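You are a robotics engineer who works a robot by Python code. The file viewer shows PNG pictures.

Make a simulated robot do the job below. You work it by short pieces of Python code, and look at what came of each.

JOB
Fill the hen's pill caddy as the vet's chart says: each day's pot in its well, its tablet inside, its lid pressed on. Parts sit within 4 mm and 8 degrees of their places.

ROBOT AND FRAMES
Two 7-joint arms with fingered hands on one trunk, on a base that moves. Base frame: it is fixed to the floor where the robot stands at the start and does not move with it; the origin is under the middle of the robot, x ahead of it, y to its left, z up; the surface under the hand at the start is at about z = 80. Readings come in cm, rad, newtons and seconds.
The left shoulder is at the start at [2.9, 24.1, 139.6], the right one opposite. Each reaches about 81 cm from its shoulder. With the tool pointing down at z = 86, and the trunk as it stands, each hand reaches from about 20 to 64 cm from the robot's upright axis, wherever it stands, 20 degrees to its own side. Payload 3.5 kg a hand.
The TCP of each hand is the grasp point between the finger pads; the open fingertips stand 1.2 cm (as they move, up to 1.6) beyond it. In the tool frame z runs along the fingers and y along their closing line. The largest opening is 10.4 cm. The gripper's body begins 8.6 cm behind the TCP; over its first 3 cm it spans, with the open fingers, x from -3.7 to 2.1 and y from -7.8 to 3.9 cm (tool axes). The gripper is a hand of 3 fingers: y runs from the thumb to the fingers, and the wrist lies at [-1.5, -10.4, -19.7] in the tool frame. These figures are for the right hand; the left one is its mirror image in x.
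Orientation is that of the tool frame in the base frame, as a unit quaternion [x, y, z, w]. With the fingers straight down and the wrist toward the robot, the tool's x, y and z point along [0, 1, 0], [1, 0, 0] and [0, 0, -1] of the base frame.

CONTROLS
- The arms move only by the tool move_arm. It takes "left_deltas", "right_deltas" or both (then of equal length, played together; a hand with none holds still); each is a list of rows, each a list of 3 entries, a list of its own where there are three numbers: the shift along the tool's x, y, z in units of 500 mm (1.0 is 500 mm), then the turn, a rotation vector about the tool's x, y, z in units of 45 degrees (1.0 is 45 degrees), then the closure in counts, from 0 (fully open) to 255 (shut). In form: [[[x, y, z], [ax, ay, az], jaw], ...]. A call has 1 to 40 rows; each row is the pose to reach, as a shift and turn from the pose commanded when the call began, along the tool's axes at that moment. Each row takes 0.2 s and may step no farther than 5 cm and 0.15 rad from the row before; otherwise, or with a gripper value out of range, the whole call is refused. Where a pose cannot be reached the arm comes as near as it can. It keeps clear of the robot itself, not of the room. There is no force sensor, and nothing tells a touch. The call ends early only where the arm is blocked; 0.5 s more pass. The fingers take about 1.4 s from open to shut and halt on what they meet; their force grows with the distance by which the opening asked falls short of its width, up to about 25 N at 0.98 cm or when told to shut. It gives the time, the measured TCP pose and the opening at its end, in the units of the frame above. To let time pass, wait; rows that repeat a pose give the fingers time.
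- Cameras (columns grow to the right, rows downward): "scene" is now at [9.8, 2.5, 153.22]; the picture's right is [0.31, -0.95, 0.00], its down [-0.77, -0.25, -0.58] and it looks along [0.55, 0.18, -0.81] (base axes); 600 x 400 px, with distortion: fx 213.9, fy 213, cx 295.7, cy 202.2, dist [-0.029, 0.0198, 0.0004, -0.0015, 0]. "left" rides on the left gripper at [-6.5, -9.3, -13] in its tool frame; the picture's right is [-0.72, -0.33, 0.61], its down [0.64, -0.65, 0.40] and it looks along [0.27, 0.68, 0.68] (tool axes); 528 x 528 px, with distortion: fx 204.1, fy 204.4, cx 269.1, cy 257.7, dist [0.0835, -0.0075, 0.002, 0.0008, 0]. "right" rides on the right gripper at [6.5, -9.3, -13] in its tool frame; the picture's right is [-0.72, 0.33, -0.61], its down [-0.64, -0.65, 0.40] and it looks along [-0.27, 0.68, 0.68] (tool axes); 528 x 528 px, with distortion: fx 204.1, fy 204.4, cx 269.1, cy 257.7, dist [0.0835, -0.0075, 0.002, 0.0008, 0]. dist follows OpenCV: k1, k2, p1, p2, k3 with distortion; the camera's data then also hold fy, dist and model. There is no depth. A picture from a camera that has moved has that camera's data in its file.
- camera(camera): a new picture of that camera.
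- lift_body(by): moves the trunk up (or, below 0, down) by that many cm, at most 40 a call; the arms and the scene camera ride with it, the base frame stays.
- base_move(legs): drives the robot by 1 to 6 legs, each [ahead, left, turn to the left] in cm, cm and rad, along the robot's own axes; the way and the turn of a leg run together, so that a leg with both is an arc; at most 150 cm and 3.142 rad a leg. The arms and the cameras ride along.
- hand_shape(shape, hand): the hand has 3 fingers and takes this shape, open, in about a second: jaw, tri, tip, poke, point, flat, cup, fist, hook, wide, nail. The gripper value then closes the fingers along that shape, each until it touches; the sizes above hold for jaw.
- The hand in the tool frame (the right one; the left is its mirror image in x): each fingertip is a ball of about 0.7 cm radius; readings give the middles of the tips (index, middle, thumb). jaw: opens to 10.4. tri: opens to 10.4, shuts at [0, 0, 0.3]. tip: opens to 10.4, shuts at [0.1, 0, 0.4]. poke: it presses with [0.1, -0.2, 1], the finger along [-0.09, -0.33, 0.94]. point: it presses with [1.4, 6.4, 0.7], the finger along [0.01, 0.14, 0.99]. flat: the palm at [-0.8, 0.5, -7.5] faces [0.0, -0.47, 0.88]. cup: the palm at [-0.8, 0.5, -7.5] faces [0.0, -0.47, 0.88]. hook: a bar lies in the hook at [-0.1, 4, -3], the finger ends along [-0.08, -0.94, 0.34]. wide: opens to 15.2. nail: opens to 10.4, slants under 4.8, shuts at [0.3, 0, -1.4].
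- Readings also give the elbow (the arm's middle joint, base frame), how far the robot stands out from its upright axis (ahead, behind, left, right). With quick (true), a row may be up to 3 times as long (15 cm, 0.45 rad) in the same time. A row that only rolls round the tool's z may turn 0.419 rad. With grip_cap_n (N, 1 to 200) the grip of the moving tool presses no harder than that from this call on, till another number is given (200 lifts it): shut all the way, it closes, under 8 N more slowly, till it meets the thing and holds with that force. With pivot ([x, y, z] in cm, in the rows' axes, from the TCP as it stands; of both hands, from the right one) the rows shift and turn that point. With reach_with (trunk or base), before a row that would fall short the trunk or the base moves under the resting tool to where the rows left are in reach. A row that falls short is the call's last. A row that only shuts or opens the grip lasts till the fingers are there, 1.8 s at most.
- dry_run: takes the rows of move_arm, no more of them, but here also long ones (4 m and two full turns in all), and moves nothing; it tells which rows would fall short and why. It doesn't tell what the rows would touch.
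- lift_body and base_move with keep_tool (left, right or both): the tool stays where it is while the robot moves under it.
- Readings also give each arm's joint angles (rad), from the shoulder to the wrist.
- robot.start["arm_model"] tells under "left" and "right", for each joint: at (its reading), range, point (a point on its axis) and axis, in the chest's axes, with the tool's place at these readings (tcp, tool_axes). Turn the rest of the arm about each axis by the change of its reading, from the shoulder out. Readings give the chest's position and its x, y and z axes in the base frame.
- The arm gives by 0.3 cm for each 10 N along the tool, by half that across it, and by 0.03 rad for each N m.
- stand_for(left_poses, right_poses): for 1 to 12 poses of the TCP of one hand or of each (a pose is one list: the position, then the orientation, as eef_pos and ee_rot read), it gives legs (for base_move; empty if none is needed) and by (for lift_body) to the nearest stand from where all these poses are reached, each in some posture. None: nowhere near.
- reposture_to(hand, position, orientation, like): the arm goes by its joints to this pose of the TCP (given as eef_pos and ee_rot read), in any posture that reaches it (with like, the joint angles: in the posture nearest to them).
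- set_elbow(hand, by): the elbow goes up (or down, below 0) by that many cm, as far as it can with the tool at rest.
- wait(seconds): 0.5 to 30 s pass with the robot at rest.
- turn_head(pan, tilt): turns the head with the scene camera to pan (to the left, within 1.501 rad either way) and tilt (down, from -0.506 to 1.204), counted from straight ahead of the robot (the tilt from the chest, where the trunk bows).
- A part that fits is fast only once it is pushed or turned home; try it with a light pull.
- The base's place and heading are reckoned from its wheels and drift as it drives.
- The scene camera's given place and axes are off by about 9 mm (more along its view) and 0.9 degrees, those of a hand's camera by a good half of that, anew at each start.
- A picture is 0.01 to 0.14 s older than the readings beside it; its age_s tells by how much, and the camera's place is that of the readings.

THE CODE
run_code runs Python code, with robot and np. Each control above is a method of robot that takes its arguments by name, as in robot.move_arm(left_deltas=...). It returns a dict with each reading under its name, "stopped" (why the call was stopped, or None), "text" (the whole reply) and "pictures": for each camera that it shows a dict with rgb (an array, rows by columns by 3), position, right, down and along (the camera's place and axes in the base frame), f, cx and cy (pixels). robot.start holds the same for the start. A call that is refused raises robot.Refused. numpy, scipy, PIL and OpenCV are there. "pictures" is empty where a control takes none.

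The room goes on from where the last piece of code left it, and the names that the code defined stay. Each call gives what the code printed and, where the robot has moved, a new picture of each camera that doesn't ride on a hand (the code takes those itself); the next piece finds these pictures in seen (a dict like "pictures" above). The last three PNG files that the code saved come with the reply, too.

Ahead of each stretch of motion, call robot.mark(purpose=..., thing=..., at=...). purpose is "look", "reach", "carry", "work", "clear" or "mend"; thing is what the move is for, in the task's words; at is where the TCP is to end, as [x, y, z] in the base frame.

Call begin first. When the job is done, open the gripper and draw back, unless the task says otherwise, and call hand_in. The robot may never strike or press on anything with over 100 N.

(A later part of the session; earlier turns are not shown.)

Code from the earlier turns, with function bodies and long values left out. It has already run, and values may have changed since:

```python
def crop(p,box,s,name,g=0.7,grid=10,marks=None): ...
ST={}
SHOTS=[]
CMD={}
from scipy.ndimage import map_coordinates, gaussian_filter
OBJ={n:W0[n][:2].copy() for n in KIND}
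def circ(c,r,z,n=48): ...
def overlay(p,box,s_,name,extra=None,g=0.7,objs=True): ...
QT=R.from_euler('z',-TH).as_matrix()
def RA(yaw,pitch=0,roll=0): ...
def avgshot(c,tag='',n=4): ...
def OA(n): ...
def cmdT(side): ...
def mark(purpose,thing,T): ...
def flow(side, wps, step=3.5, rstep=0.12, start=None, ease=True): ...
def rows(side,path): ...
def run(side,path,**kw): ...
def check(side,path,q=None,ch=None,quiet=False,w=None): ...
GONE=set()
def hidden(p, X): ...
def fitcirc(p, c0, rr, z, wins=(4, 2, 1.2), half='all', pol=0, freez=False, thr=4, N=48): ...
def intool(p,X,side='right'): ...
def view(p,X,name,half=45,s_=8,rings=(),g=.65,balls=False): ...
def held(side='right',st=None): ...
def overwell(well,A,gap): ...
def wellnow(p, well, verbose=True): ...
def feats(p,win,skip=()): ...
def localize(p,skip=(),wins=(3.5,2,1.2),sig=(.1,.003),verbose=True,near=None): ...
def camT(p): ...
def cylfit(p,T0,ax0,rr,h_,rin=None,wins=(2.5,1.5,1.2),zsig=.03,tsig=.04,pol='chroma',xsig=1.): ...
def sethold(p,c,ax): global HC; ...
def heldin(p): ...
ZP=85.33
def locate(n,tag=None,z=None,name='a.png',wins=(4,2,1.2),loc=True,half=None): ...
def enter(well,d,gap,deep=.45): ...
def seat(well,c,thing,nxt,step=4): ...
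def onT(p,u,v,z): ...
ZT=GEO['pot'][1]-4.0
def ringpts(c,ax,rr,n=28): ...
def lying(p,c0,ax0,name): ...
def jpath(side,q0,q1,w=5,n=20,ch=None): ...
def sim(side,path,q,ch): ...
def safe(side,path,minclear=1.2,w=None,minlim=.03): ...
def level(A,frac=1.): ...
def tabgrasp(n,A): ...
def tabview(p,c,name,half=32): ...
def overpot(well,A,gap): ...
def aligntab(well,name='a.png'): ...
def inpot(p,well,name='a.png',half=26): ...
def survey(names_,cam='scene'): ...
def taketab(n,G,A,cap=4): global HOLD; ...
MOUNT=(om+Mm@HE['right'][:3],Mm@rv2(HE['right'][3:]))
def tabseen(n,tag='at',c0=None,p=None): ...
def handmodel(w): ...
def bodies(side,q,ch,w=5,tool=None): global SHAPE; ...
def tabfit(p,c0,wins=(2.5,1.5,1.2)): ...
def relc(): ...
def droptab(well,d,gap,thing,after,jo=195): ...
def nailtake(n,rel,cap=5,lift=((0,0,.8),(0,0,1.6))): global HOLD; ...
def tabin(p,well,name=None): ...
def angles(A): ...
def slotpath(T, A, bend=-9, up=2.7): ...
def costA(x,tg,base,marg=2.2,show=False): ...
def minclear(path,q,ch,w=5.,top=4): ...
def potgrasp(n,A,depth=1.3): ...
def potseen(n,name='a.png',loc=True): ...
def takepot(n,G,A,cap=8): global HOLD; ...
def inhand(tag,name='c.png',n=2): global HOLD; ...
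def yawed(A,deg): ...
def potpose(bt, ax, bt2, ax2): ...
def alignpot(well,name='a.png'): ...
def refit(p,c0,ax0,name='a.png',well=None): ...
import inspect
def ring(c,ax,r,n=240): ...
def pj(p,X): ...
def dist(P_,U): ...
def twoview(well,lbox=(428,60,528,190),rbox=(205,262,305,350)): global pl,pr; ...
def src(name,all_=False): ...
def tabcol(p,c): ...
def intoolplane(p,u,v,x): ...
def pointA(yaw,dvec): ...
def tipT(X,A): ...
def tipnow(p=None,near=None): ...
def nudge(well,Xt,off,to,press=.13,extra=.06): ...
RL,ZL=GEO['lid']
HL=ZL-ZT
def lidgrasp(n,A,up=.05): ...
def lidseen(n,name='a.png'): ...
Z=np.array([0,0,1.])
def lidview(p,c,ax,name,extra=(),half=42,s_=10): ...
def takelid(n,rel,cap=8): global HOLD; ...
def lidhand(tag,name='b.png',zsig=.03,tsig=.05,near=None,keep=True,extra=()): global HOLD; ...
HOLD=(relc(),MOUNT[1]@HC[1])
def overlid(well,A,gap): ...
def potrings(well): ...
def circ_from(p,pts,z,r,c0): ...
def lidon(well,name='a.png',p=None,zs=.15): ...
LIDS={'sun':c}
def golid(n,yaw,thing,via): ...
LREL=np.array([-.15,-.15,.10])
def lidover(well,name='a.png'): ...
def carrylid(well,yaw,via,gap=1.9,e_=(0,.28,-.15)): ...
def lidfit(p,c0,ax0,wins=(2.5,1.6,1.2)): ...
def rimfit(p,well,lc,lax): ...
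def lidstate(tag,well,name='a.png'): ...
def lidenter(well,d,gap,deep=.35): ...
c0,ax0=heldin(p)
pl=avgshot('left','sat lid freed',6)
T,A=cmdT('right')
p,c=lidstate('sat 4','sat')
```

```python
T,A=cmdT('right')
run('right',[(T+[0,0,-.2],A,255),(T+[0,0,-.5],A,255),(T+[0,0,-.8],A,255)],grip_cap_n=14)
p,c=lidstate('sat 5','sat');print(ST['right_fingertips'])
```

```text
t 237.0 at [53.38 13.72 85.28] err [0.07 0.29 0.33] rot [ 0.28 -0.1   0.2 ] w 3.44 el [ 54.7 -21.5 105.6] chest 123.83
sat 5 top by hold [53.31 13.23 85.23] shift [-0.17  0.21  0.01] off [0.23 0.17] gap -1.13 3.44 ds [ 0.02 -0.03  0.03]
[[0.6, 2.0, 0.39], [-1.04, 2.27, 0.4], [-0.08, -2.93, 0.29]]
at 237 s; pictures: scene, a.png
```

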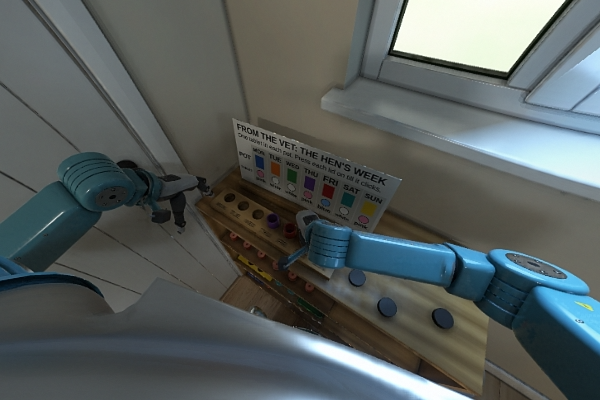

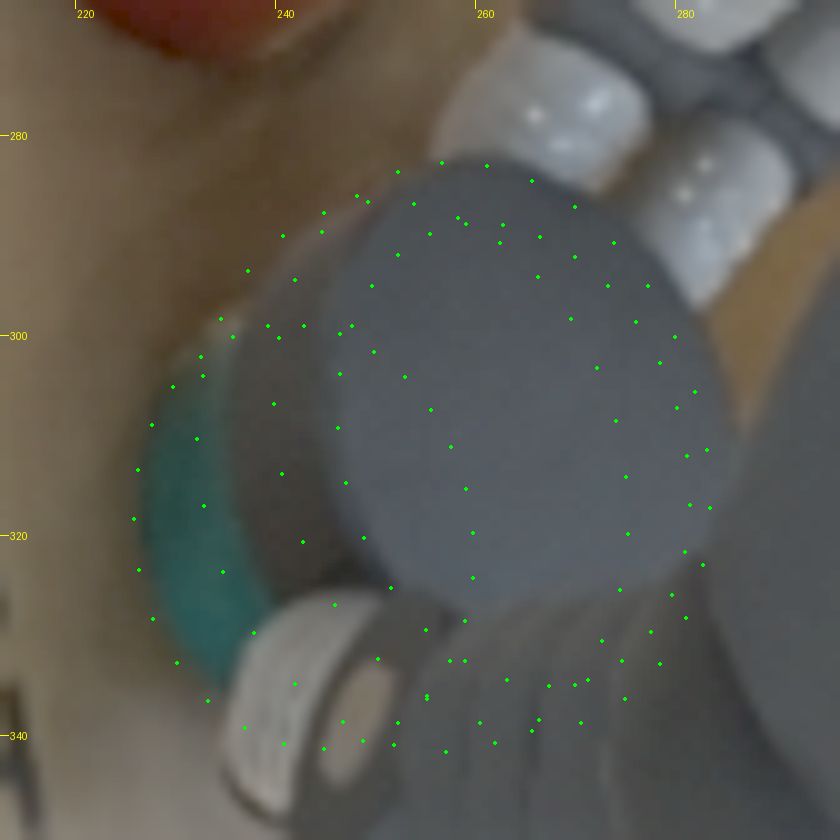

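```python
T,A=cmdT('right');Ts=T+[0,0,.85];mark('work','light pull on the SAT lid',Ts+[.2,0,.9])
run('right',[(T+[0,0,.45],A,255),(Ts+[.03,0,.05],A,255),(Ts+[.14,.03,.5],A,255),(Ts+[.22,.05,.88],A,255)])
def pullview(well,name='a.png'):
    p=avgshot('right','pull '+well,5);localize(p,skip=['p_'+well],near=OA(well),verbose=False);c0,ax0=heldin(p);print('lid by hold',c0,'off well',c0[:2]-OA(well),'ds',p['ds'][:3])
    crop(p,(205,285,260,350),13,name,g=.5)
    o=camT(p)[0];v=np.r_[o[:2]-OA(well),0];v/=np.linalg.norm(v);a_=pj(p,np.r_[OA(well),82.45]+1.88*v)[0];b_=pj(p,c0-HL*Z+RL*v)[0];u_=(b_-a_)/np.linalg.norm(b_-a_);n_=np.array([-u_[1],u_[0]]);ts=np.arange(-4,24,1.)
    I=np.mean([[map_coordinates(p['g'][...,k],(a_+ts[:,None]*u_+e*n_)[:,::-1].T,order=1) for k in range(3)] for e in(-2,-1,0,1,2)],0);print('well rim at',a_,'lid edge',np.linalg.norm(b_-a_).round(1));print(I.round().astype(int));return p
p=pullview('sat')
```

```text
t 238.2 at [53.52 13.73 86.49] err [-0.    0.25 -0.19] rot [-0.28  0.05  0.08] w 3.35 el [ 54.8 -21.4 105.8] chest 123.91
lid by hold [53.42 13.14 86.28] off well [-0.11 -0.05] ds [ 0.05 -0.07 -0.06]
well rim at [219.71 326.09] lid edge 15.0
[[36 34 32 29 21 11  7  7  8  8  9 10 10 11 12 12 12 13 13 14 15 13 12 13
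  14 14 14 14]
 [30 28 27 26 23 18 18 21 23 25 28 29 31 32 33 34 34 35 35 34 32 24 16 14
  13 13 13 13]
 [20 18 18 18 17 13 15 19 20 23 25 26 27 29 30 31 31 31 32 31 29 21 14 12
  12 11 11 11]]
at 238 s; pictures: scene, a.png
```

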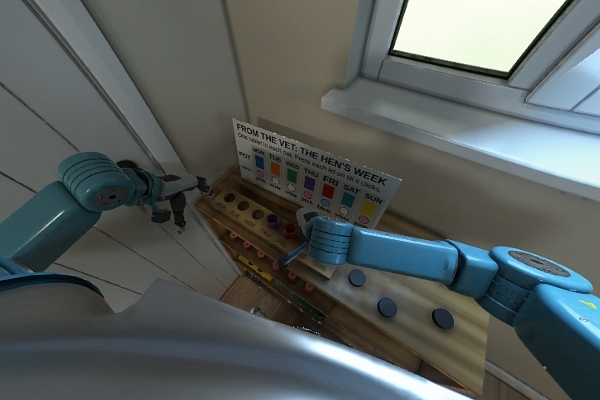

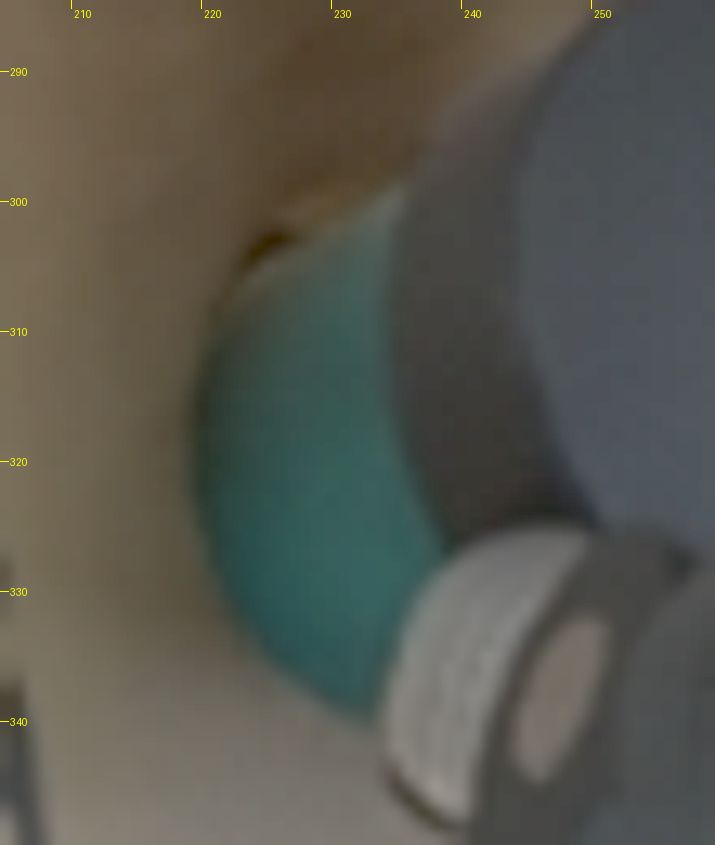

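```python
T,A=cmdT('right');run('right',[(T+[.02,0,.22],A,255)]);p=pullview('sat')
q_=[q_ for q_ in SHOTS if q_.get('tag')=='lid on sun pull 2'][-1];crop(q_,(205,285,260,350),13,'b.png',g=.5)
```

```text
t 238.7 at [53.59 13.7  86.64] err [ 0.04  0.22 -0.26] rot [-0.28  0.05  0.08] w 3.35 el [ 55.2 -21.4 105.8] chest 123.91
lid by hold [53.52 13.19 86.43] off well [-0.02 -0.  ] ds [ 0.09 -0.08 -0.06]
well rim at [217.92 327.36] lid edge 17.2
[[36 34 32 30 25 14  8  7  8  9  9  9 10 10 11 12 12 12 13 13 13 14 15 13
  12 13 13 13]
 [30 28 27 26 24 19 17 19 22 24 25 27 29 30 31 33 34 34 35 35 36 35 32 25
  16 14 13 13]
 [20 18 17 18 17 14 14 17 19 21 23 24 25 27 28 29 30 31 31 32 32 31 29 22
  14 12 12 11]]
at 239 s; pictures: scene, a.png, b.png
```

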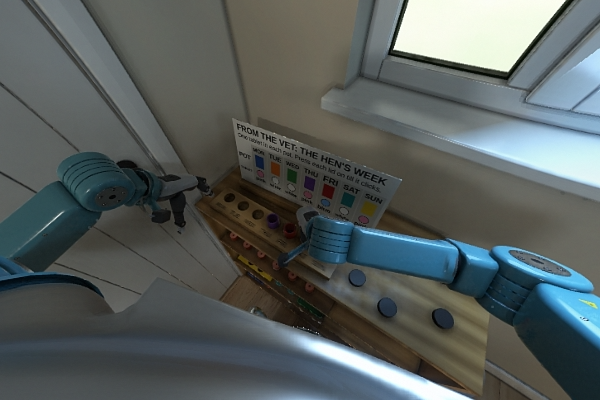

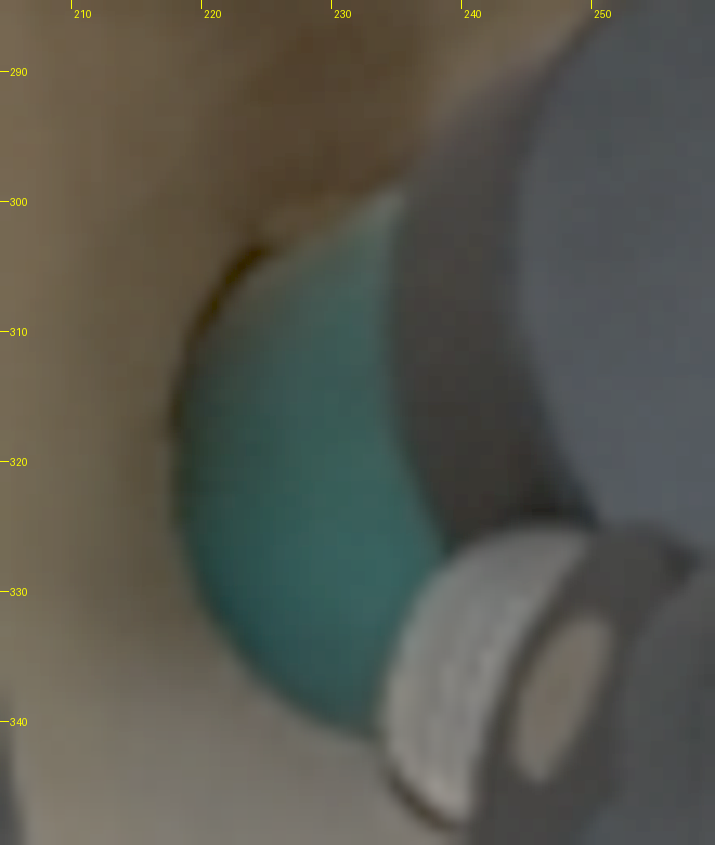

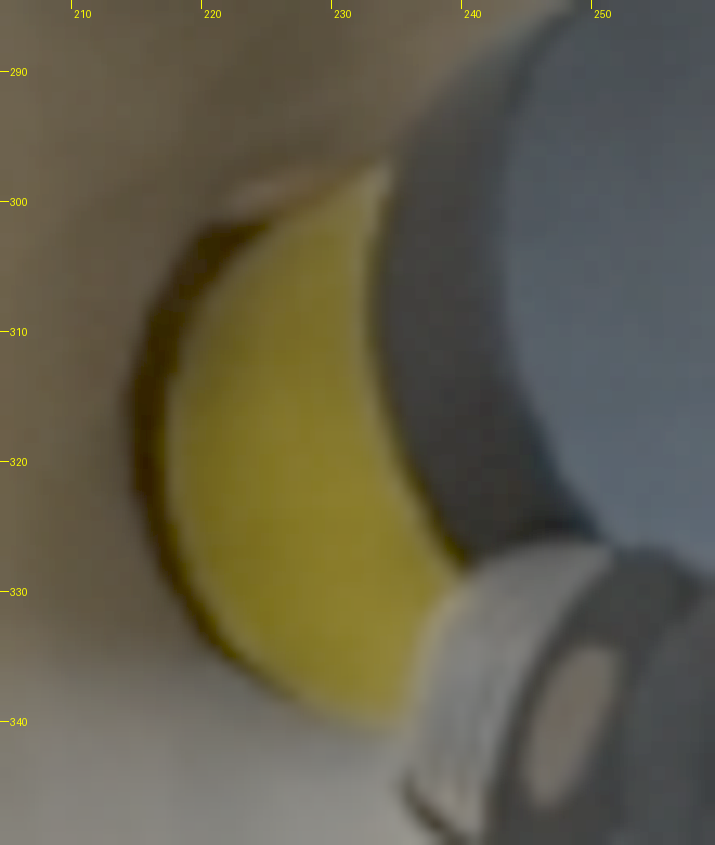

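```python
T,A=cmdT('right');T=T+[.02,.04,0];mark('carry','SAT pot back onto the floor of its well',T+[0,0,-1.1])
run('right',[(T+[0,0,-.1],A,255),(T+[0,0,-.3],A,255),(T+[0,0,-.5],A,255)]);p=pullview('sat')
```

```text
t 239.6 at [53.71 13.71 86.11] err [ 0.15  0.19 -0.29] rot [-0.28  0.05  0.08] w 3.35 el [ 55.  -21.2 105.9] chest 123.91
lid by hold [53.6  13.23 86.08] off well [0.06 0.04] ds [ 0.01 -0.03  0.04]
well rim at [219.28 327.27] lid edge 15.9
[[36 34 33 31 27 15  6  5  6  7  8  9 10 10 11 11 11 12 12 13 13 14 12 12
  13 14 14 13]
 [30 28 28 27 26 17 13 15 18 21 24 26 28 29 31 32 32 33 34 34 33 30 22 15
  13 13 13 13]
 [19 19 18 19 19 12 10 12 16 19 21 23 25 26 28 29 29 30 31 31 30 27 19 13
  12 11 11 11]]
at 240 s; pictures: scene, a.png
```

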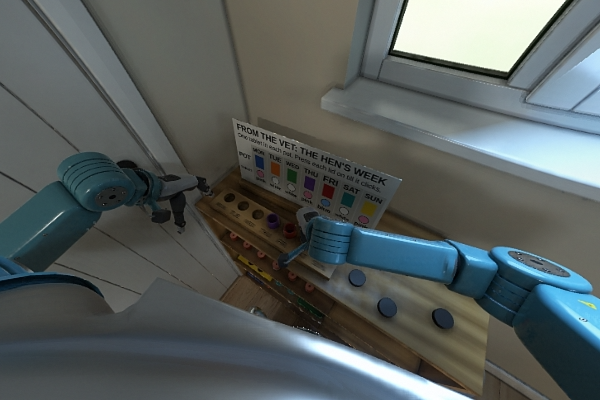

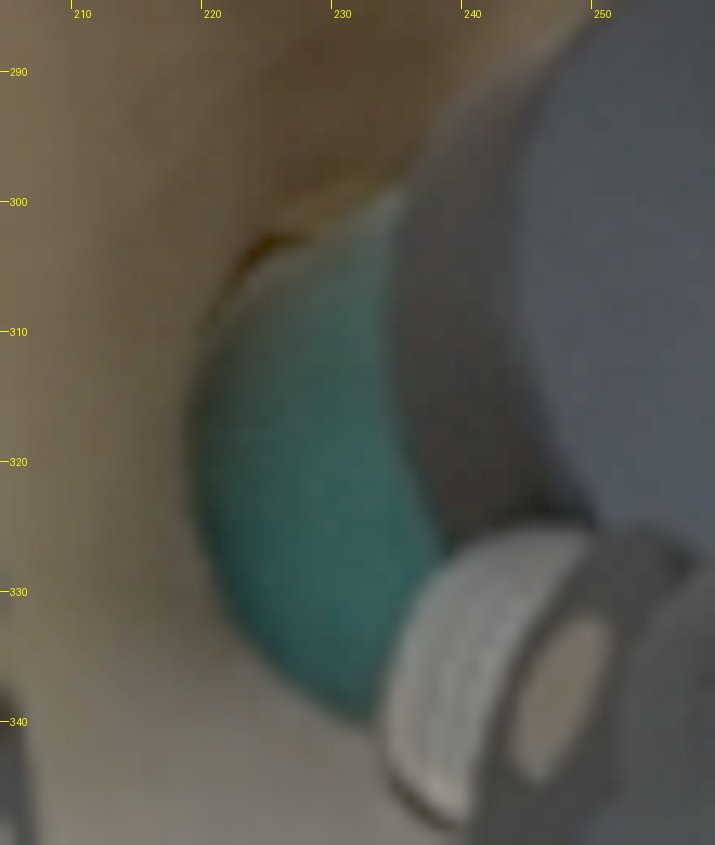

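```python
def letgo(well,T,A,up=(.8,-2.5,5.5)):
    up1=T+np.array(up);mark('clear',well.upper()+' lid',up1);T_=T+[0,0,.1]
    path=[(T_,A,118),(T_,A,118)]+flow('right',[(T+[0,0,2],A,112),(up1,A,108)],step=2.6,start=(T_,A,118));safe('right',path);run('right',path)
    p,c=lidon(well);LIDS[well]=c;return p
T,A=cmdT('right');T=T+[-.06,-.02,-.72]
run('right',[(T+[.03,0,.35],A,255),(T,A,255)])
p=letgo('sat',T,A);lidon('sun','b.png',p=p)
```

```text
t 240.5 at [53.63 13.65 85.55] err [ 0.13  0.15 -0.13] rot [-0.08  0.2   0.05] w 3.35 el [ 54.6 -21.7 105.7] chest 123.92
6 rows; [('tip-foot', (4.7, 0)), ('middle-foot', (4.9, 0)), ('middle-chart', (5.4, 0)), ('index-foot', (5.8, 0))] lim 0.49 (4, 5) ikerr 0.0 self 6.8 q [ 1.11  0.23 -1.52  2.03  0.4  -1.5   1.18] el [ 56.7 -23.6 107.8]
t 243.1 at [54.17 11.21 91.02] err [-0.14  0.21 -0.16] rot [-0.13  0.1  -0.06] w 5.9 el [ 56.7 -23.6 107.9] chest 123.92
sat lid [53.54 13.16 85.64] off pot [0.19 0.07] off well [ 0.   -0.04] tilt [1.79 0.92] {1: (25, 0.11), 2: (17, 0.1), 5: (11, 0.07)}
sun lid [53.66  7.23 85.44] off pot [0.03 0.13] off well [0.07 0.  ] tilt [ 1.76 -0.92] {1: (10, 0.22), 2: (4, -1.43), 5: (18, 0.06)}
at 243 s; pictures: scene, a.png, b.png
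```

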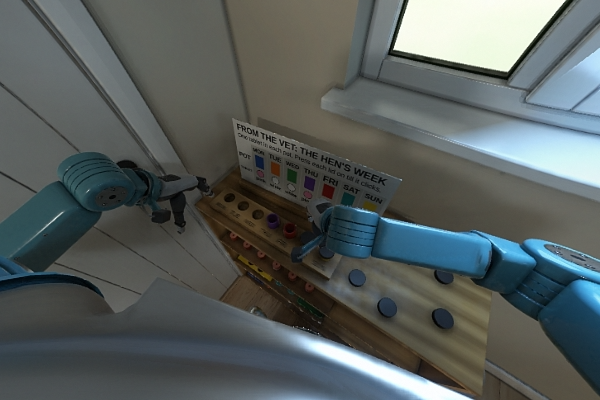

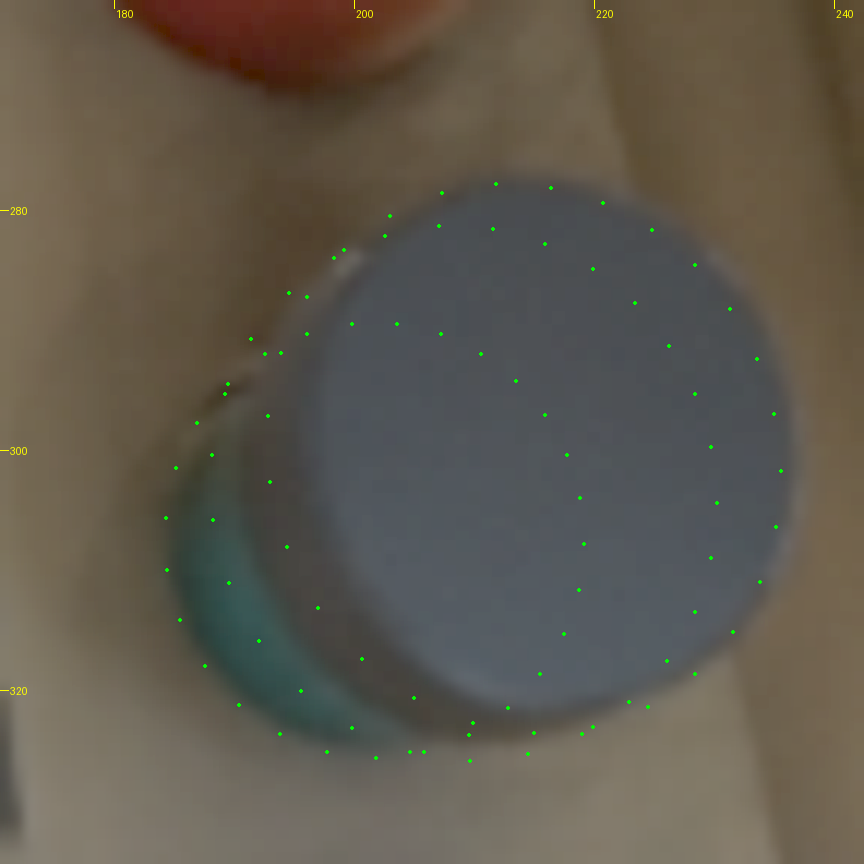

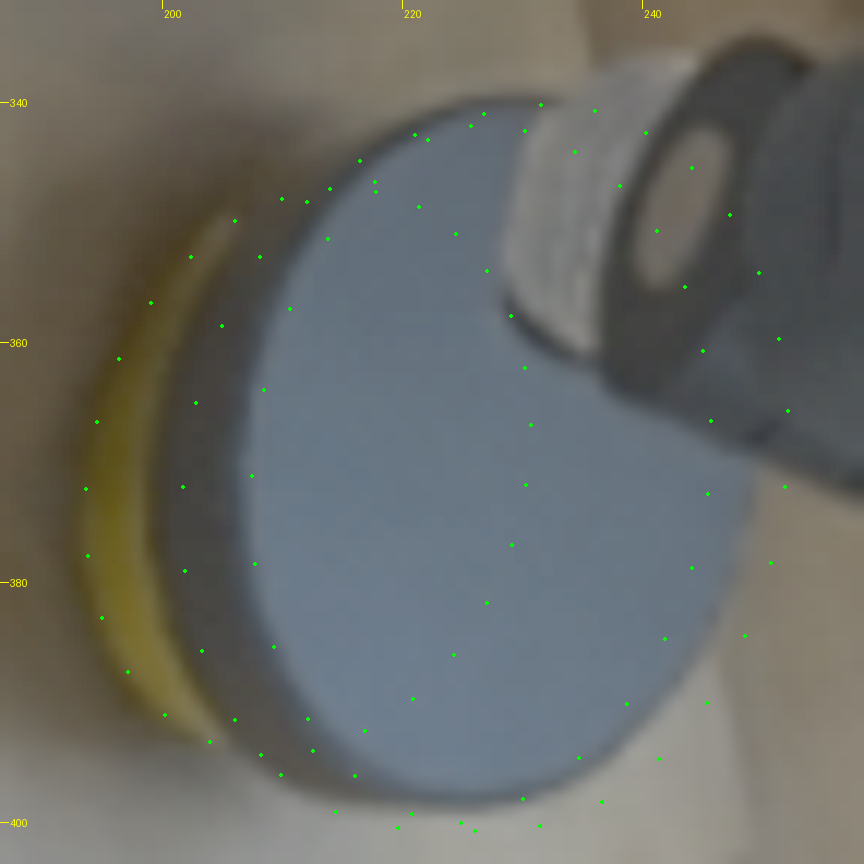

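```python
for yaw in(45,60,70,80,90):
    A=RA(yaw,-1.4,-1.5);G=lidgrasp('lidG',A)
    path=flow('right',[((55,0,90),RA(48,-1.4,-1.5),112),((62,-14,88),RA((yaw+48)/2,-1.4,-1.5),112),(G+[-1.0,-.3,4.2],A,112),(G,A,112)],step=4.4);print(yaw,end=' ');qs=np.array(check('right',path));print('   q6',qs[:,5].round(2),'q5',qs[-4:,4],'q7',qs[-4:,6])
```

```text
45 13 rows; [('middle-wall', (-0.1, 12)), ('tip-wall', (1.1, 12)), ('palm-wall', (1.5, 12)), ('index-wall', (1.6, 12))] lim 0.14 (4, 4) ikerr 0.0 self 6.1 q [ 1.21  1.22 -1.76  1.62  1.34 -0.28 -0.03] el [ 49.2 -49.7 117.4]
   q6 [-1.48 -1.44 -1.36 -1.26 -1.12 -0.98 -0.83 -0.7  -0.58 -0.48 -0.41 -0.33
 -0.28] q5 [0.94 1.21 1.33 1.34] q7 [ 0.39  0.11 -0.02 -0.03]
60 13 rows; [('middle-wall', (0.8, 12)), ('tip-wall', (1.8, 12)), ('palm-wall', (1.9, 12)), ('index-wall', (2.8, 12))] lim 0.15 (4, 3) ikerr 0.0 self 6.1 q [ 1.2   1.19 -1.73  1.49  2.05 -0.4  -0.94] el [ 49.9 -49.  117. ]
   q6 [-1.48 -1.44 -1.36 -1.23 -1.06 -0.88 -0.72 -0.58 -0.47 -0.42 -0.44 -0.42
 -0.4 ] q5 [1.4  1.78 2.   2.05] q7 [-0.19 -0.62 -0.87 -0.94]
70 13 rows; [('middle-wall', (1.5, 12)), ('palm-wall', (2.2, 12)), ('tip-wall', (2.3, 12)), ('wrist-sill', (3.0, 10))] lim 0.15 (4, 3) ikerr 0.0 self 6.1 q [ 1.19  1.15 -1.7   1.39  2.24 -0.55 -1.26] el [ 50.6 -48.3 116.5]
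   q6 [-1.48 -1.44 -1.36 -1.2  -1.02 -0.83 -0.65 -0.52 -0.45 -0.45 -0.54 -0.57
 -0.55] q5 [1.71 2.03 2.2  2.24] q7 [-0.58 -0.97 -1.21 -1.26]
80 13 rows; [('wrist-sill', (1.3, 10)), ('flange-wall', (2.0, 12)), ('middle-wall', (2.3, 12)), ('palm-wall', (2.5, 12))] lim 0.15 (4, 3) ikerr 0.0 self 6.1 q [ 1.2   1.1  -1.69  1.29  2.33 -0.71 -1.49] el [ 51.5 -47.2 116.1]
   q6 [-1.48 -1.44 -1.36 -1.18 -0.97 -0.77 -0.59 -0.48 -0.46 -0.53 -0.67 -0.72
 -0.71] q5 [1.93 2.17 2.3  2.33] q7 [-0.9  -1.24 -1.44 -1.49]
90 13 rows; [('wrist-sill', (0.1, 10)), ('flange-wall', (0.9, 12)), ('wrist-wall', (0.9, 12)), ('forearm-sill', (1.6, 11))] lim 0.16 (4, 3) ikerr 0.0 self 6.1 q [ 1.22  1.04 -1.69  1.17  2.37 -0.87 -1.67] el [ 52.7 -45.8 115.6]
   q6 [-1.48 -1.43 -1.35 -1.15 -0.92 -0.71 -0.54 -0.47 -0.52 -0.65 -0.82 -0.88
 -0.87] q5 [2.09 2.26 2.35 2.37] q7 [-1.16 -1.45 -1.62 -1.67]
at 243 s; pictures: none, as the robot has not moved
```

```python
A=RA(70,-1.4,-1.5);G=lidgrasp('lidG',A);mark('reach','lid for the FRI pot',G);e_=np.array([0.05,.12,-.15])
path=flow('right',[((56,0,89.5),RA(50,-1.4,-1.5),112),((63.5,-14,87),RA(60,-1.4,-1.5),112),(G+[-1.3,.5,3.6]-e_,A,112),(G+[0,0,1.6]-e_,A,112)],step=4.4);safe('right',path);run('right',path)
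def lidseen(n,name='a.png'):
    p=avgshot('right','pre '+n,3);localize(p,skip=[n],near=OA(n),verbose=False)
    c,ax,info=lidfit(p,np.r_[OA(n),ZL],Z,wins=(5,2.5,1.2));o,M=camT(p)
    rel=MOUNT[0]+MOUNT[1]@(M.T@(c-o));print(n,'seen',c,info,'map',OA(n),'in tool',rel,'ds',p['ds'][:3]);OBJ[n]=(QT.T@c)[:2]
    view(p,c,name,half=45,s_=9,rings=[(c,RL,ZL),(c,RL,ZT)],g=.5);return p,c,rel
exec(inspect.getsource(cylfit).replace('def cylfit(','def cylsil(').replace("np.where(f_>.15,5,0)","np.zeros(48,int)"))
p,c,rel=lidseen('lidG')
```

```text
12 rows; [('middle-wall', (1.6, 11)), ('palm-wall', (2.2, 11)), ('tip-wall', (2.4, 11)), ('wrist-sill', (2.5, 10))] lim 0.21 (4, 3) ikerr 0.0 self 7.1 q [ 1.25  1.19 -1.72  1.44  2.21 -0.57 -1.21] el [ 50.2 -48.9 117.5]
t 245.9 at [ 74.32 -27.86  82.92] err [-0.01  0.27 -0.11] rot [-0.02  0.28  0.11] w 5.9 el [ 50.  -48.7 117.2] chest 123.94
lidG seen [ 74.48 -27.99  81.18] {1: (17, -0.02), 2: (14, 0.02)} map [ 74.53 -28.05] in tool [-0.17 -0.21  1.79] ds [-0.03  0.1   0.12]
at 246 s; pictures: scene, a.png
```

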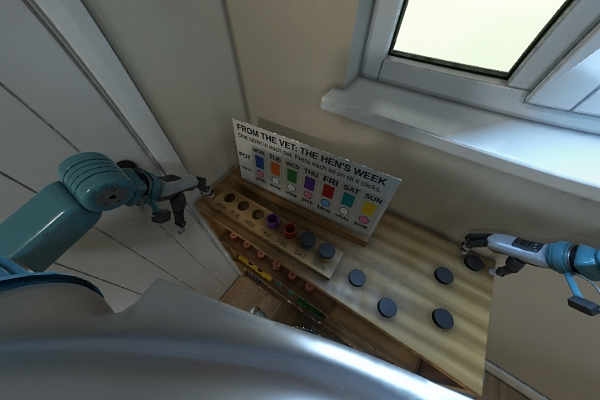

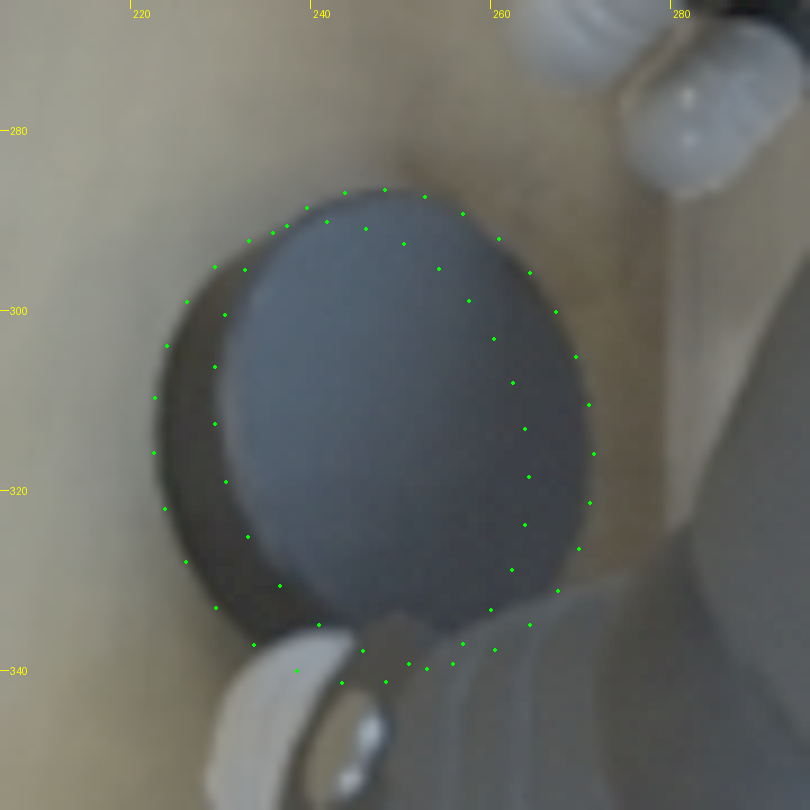

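```python
def takelid(n,rel,cap=8):
    global HOLD
    T,A=cmdT('right');G=T+A@(rel-LREL);j=CMD['right'][2]
    run('right',flow('right',[(G,A,j)],step=1.0)+[(G,A,255)],grip_cap_n=cap);print(ST['right_fingertips'])
    GONE.add(n);p=avgshot('right',n+' closed',4);localize(p,skip=[n],near=OA(n),verbose=False)
    c,ax,info=lidfit(p,np.r_[OA(n),ZL],Z,wins=(4,2,1.2));sethold(p,c,ax);HOLD=(relc(),MOUNT[1]@HC[1])
    print('closed',c,info,'in tool',HOLD[0],'ds',p['ds'][:3]);lidview(p,c,ax,'b.png');return p
pc=takelid('lidG',rel)
A2=RA(45,-1.4,-1.5);T,A=cmdT('right');T2=overlid('fri',A2,1.9)-np.array([.1,.15,-.2]);mark('carry','lid onto the FRI pot',T2-[0,0,2.7])
path=flow('right',[(T+[-.2,0,1.5],A,255),((67,-19,85.3),RA(62,-1.4,-1.5),255),((57.5,-4,88.5),RA(50,-1.4,-1.5),255),((54,8,89.4),A2,255),(T2+[0,-1.5,.5],A2,255),(T2,A2,255)],step=3.8);safe('right',path,w=3.7);run('right',path)
d,gap,c,p=lidover('fri')
pl=avgshot('left','lid over fri',5);localize(pl,skip=['p_fri'],near=OA('fri'),verbose=False)
overlay(pl,(415,85,515,190),8,'c.png',objs=False,g=.5,extra=np.concatenate([ringpts(c,Z,RL),ringpts(c-HL*Z,Z,RL),circ(OA('p_fri'),1.79,ZP,28),circ(OA('p_fri'),1.79,82.45,28)])@QT)
```

```text
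t 248.6 at [ 74.43 -27.91  81.23] err [ 0.04  0.25 -0.11] rot [-0.1  -0.06 -0.01] w 3.66 el [ 50.4 -48.2 116.3] chest 123.94
[[0.6, 2.47, 0.46], [-1.09, 2.29, 0.39], [0.01, -2.78, 0.27]]
closed [ 74.46 -28.04  81.19] {1: (12, -0.24), 2: (11, -0.21)} in tool [-0.09 -0.15  0.17] ds [-0.06  0.01  0.02]
16 rows; [('middle-wall', (2.3, 0)), ('palm-wall', (2.7, 0)), ('tip-wall', (3.2, 0)), ('wrist-sill', (3.5, 0))] lim 0.21 (4, 8) ikerr 0.0 self 4.6 q [ 1.13 -0.03 -1.6   1.68  0.4  -1.39  1.22] el [ 54.9 -16.  108.2]
t 252.2 at [53.47 19.46 88.4 ] err [ 0.03  0.32 -0.23] rot [-0.49  0.15 -0.07] w 3.56 el [ 54.6 -15.3 108.1] chest 123.86
lid [53.17 19.12 88.27] {1: (13, -0.07), 2: (12, -0.0)} shift [ 0.27 -0.15 -0.01] in tool [ 0.18 -0.3   0.16] by fingers [ 0.2  -0.17  2.67] tilt [0.06 0.63] | pot [53.5  19.12] 0 None map [53.5  19.12] ds [ 0.11 -0.   -0.05]
corr [0.33 0.  ] gap 1.91
at 252 s; pictures: scene, b.png, a.png, c.png
```

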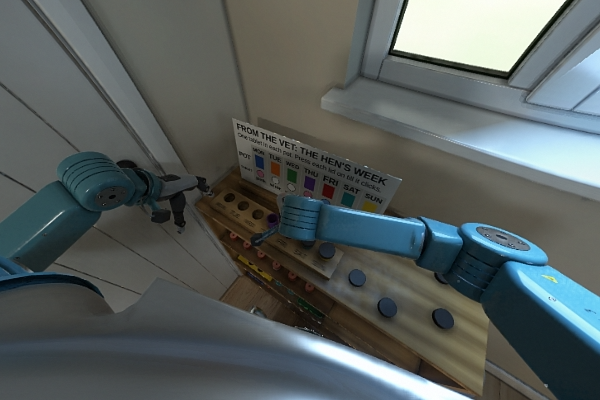

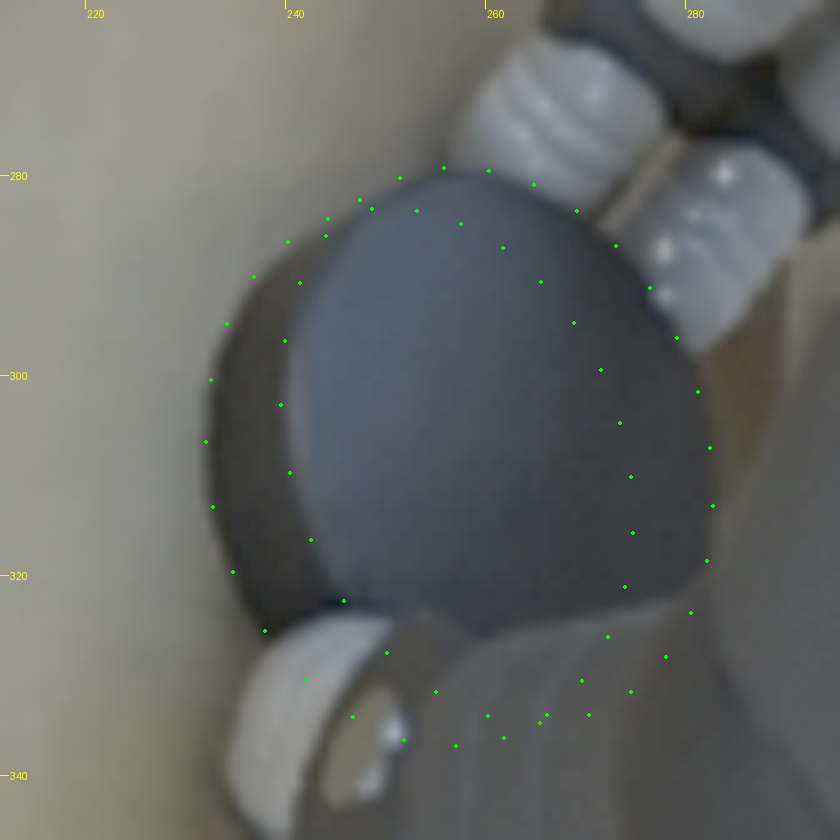

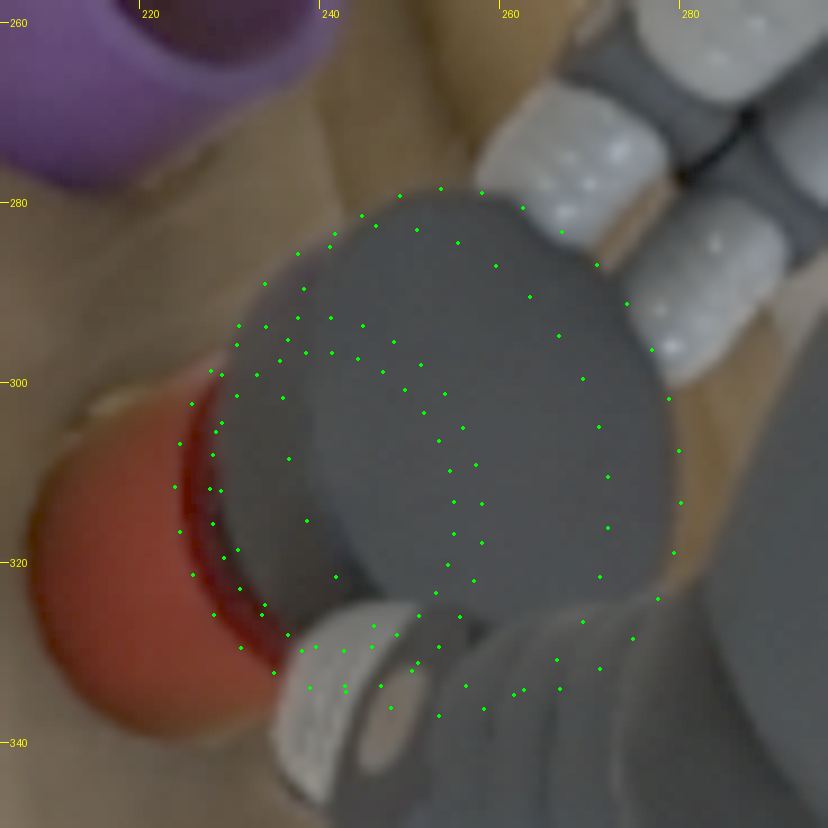

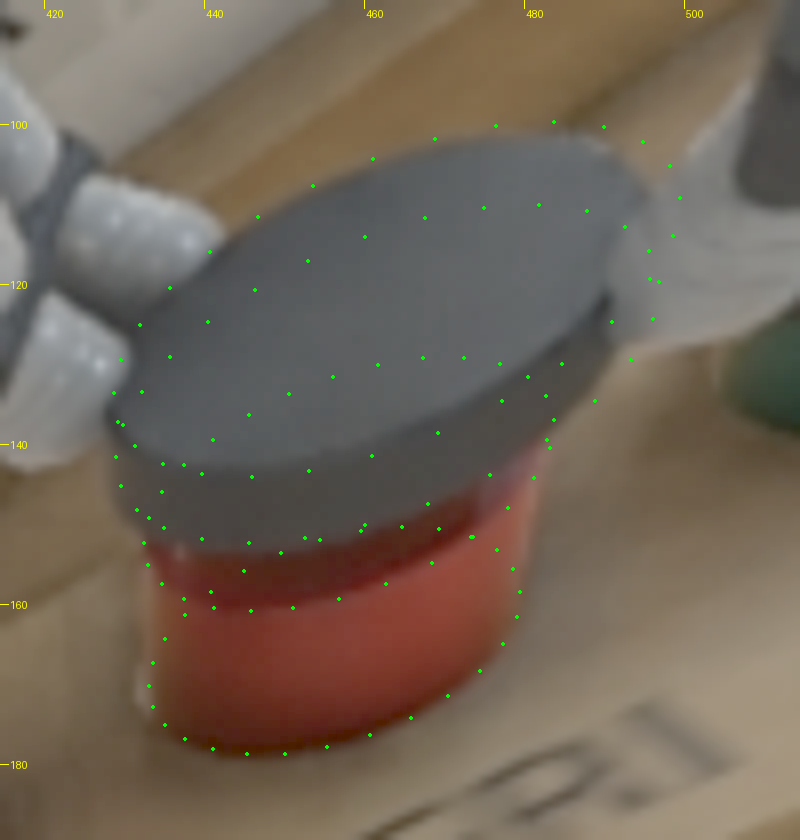

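```python
mark('work','press the lid onto the FRI pot',cmdT('right')[0]+[.25,0,-2.7])
p,c=lidenter('fri',np.array([.25,-.02]),1.82,deep=.33)
def leftlid(well,c,name='c.png',box=None):
    pl=avgshot('left','lid '+well,5);localize(pl,skip=['p_'+well],near=OA(well),verbose=False);u,v=pj(pl,np.r_[OA(well),85])[0]
    overlay(pl,box or (int(u-48),int(v-48),int(u+48),int(v+42)),8,name,objs=False,g=.5,extra=np.concatenate([ringpts(c,Z,RL),ringpts(c-HL*Z,Z,RL),circ(OA('p_'+well),1.79,82.45,28)])@QT);return pl
pl=leftlid('fri',c)
```

```text
t 253.6 at [53.73 19.43 86.22] err [ 0.04  0.32 -0.26] rot [-0.23  0.15 -0.06] w 3.56 el [ 54.2 -15.8 107.2] chest 123.86
lid at fri top by hold [53.44 19.22 86.04] shift [-0.02  0.01  0.  ] off [-0.04  0.1 ] gap -0.32 3.56 ds [ 0.03 -0.16 -0.04]
at 254 s; pictures: scene, a.png, c.png
```

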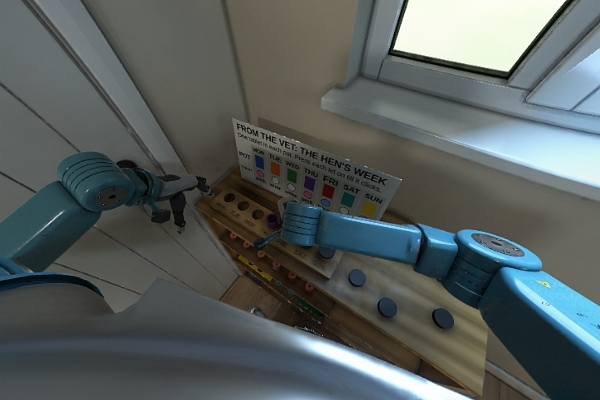

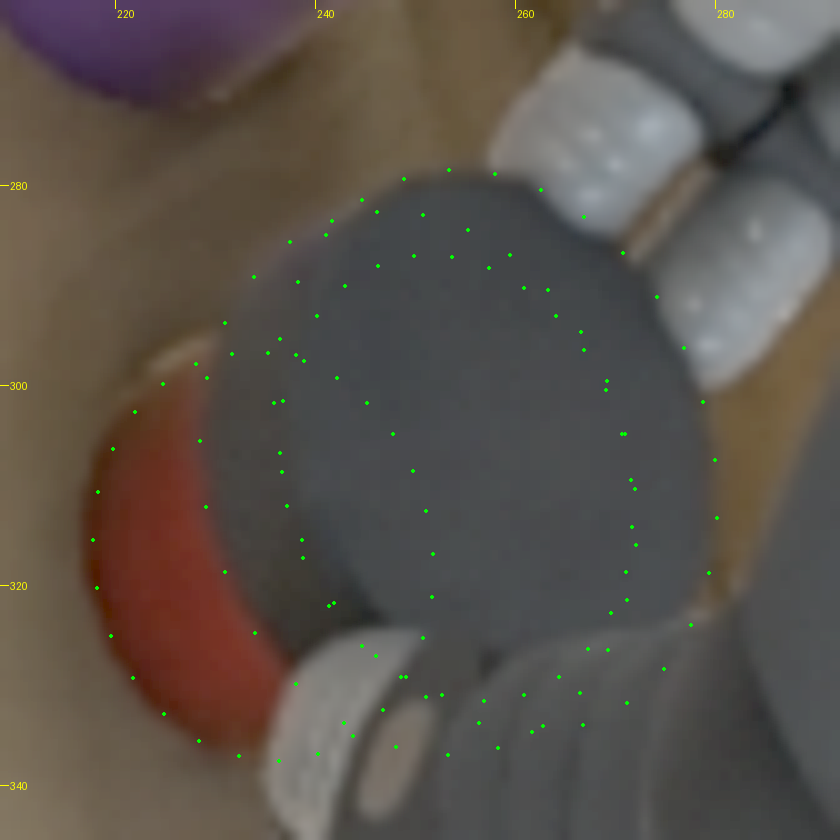

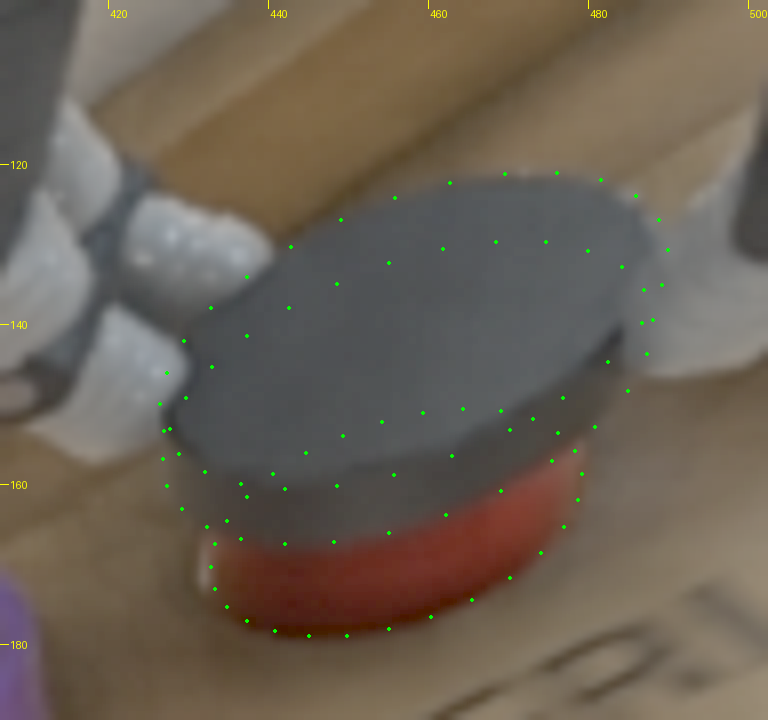

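```python
def presspull(well,gap,shift=(.08,0),lift=1.08):
    T,A=cmdT('right');S0=T+[0,0,-.76-gap]      # command at which the lid just seats
    run('right',[((T+S0)/2,A,255),(S0,A,255),(S0+[0,0,-.35],A,255),(S0+[0,0,-.7],A,255),(S0+[0,0,-1.0],A,255)],grip_cap_n=14)
    p,c=lidstate(well+' pressed',well,'b.png');U=S0+[shift[0],shift[1],lift-.15]
    mark('work','light pull on the %s lid'%well.upper(),U)
    run('right',[(S0+[0,0,-.55],A,255),(S0+[0,0,-.05],A,255),((S0+U)/2+[0,0,.1],A,255),(U,A,255)]);return pullview(well),S0
p,S0=presspull('fri',-.32);pl=leftlid('fri',heldin(p)[0])
```

```text
t 254.9 at [53.78 19.41 85.56] err [0.09 0.29 0.52] rot [ 0.08 -0.26 -0.17] w 3.49 el [ 53.9 -16.  106.7] chest 123.86
fri pressed top by hold [53.51 19.24 85.32] shift [-0.05  0.1   0.  ] off [0.12 0.15] gap -1.04 3.49 ds [ 0.05 -0.03  0.02]
t 255.9 at [53.82 19.34 86.69] err [ 0.05  0.22 -0.28] rot [-0.23  0.15 -0.06] w 3.45 el [ 54.3 -16.  107.3] chest 123.93
lid by hold [53.51 19.09 86.42] off well [ 0.02 -0.07] ds [ 0.1  -0.03 -0.04]
well rim at [214.27 323.12] lid edge 17.2
[[41 38 36 35 33 27 28 33 38 42 47 50 52 54 55 56 58 59 59 55 46 32 23 20
  19 19 18 18]
 [32 30 27 25 20  9  5  6  7  8  9 10 10 11 10 11 11 12 12 14 16 16 17 18
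  18 18 17 17]
 [20 19 17 16 13  4  1  2  3  4  4  5  5  6  5  5  6  7  7  9 12 13 15 16
  16 16 15 15]]
at 256 s; pictures: scene, b.png, a.png, c.png
```

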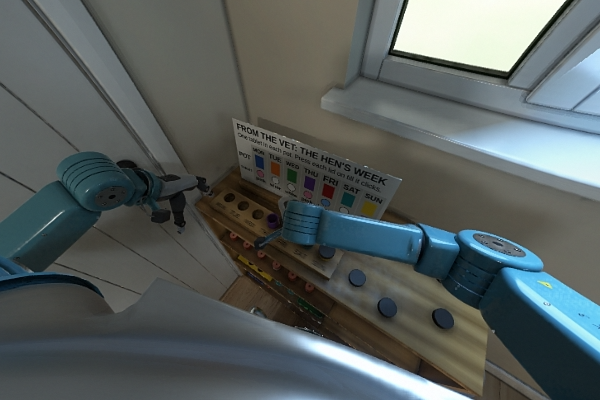

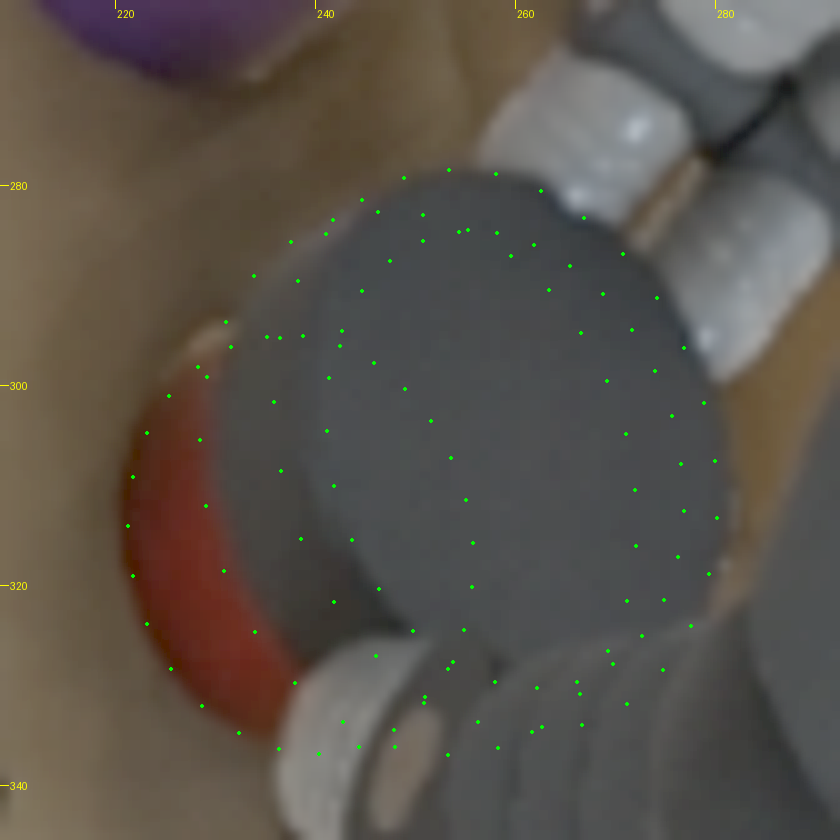

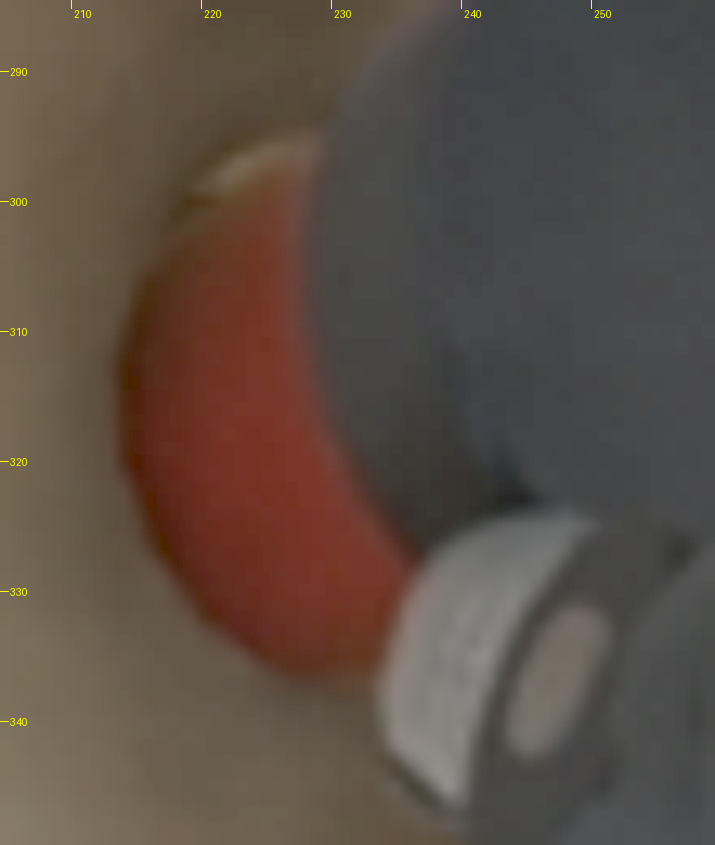

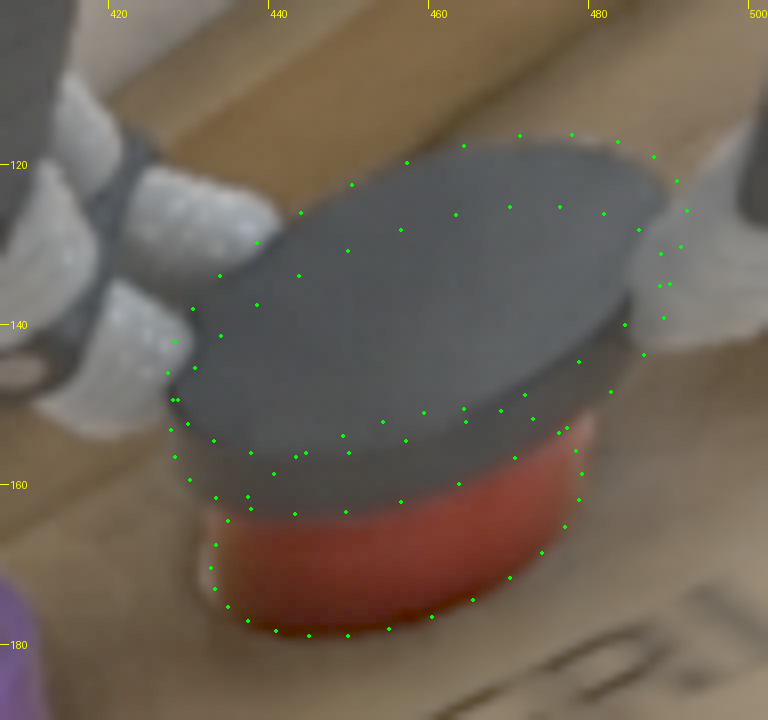

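```python
T,A=cmdT('right');run('right',[(T+[.02,.02,.25],A,255)]);p=pullview('fri');pl=leftlid('fri',heldin(p)[0])
```

```text
t 256.5 at [53.81 19.33 86.88] err [ 0.02  0.2  -0.34] rot [-0.23  0.15 -0.06] w 3.45 el [ 54.2 -16.  107.1] chest 123.93
lid by hold [53.56 19.13 86.71] off well [ 0.07 -0.03] ds [-0.   -0.12 -0.07]
well rim at [212.16 324.43] lid edge 19.6
[[43 39 37 35 31 24 26 32 36 41 44 47 50 53 55 58 59 59 60 61 61 59 52 39
  27 22 20 20]
 [34 31 28 26 20  9  5  6  7  8  9  9 10 11 11 12 12 12 12 13 13 14 16 16
  16 18 18 18]
 [22 20 18 18 13  4  1  2  3  4  4  5  5  6  6  7  7  7  7  8  8  9 12 13
  14 16 16 16]]
at 256 s; pictures: scene, a.png, c.png
```

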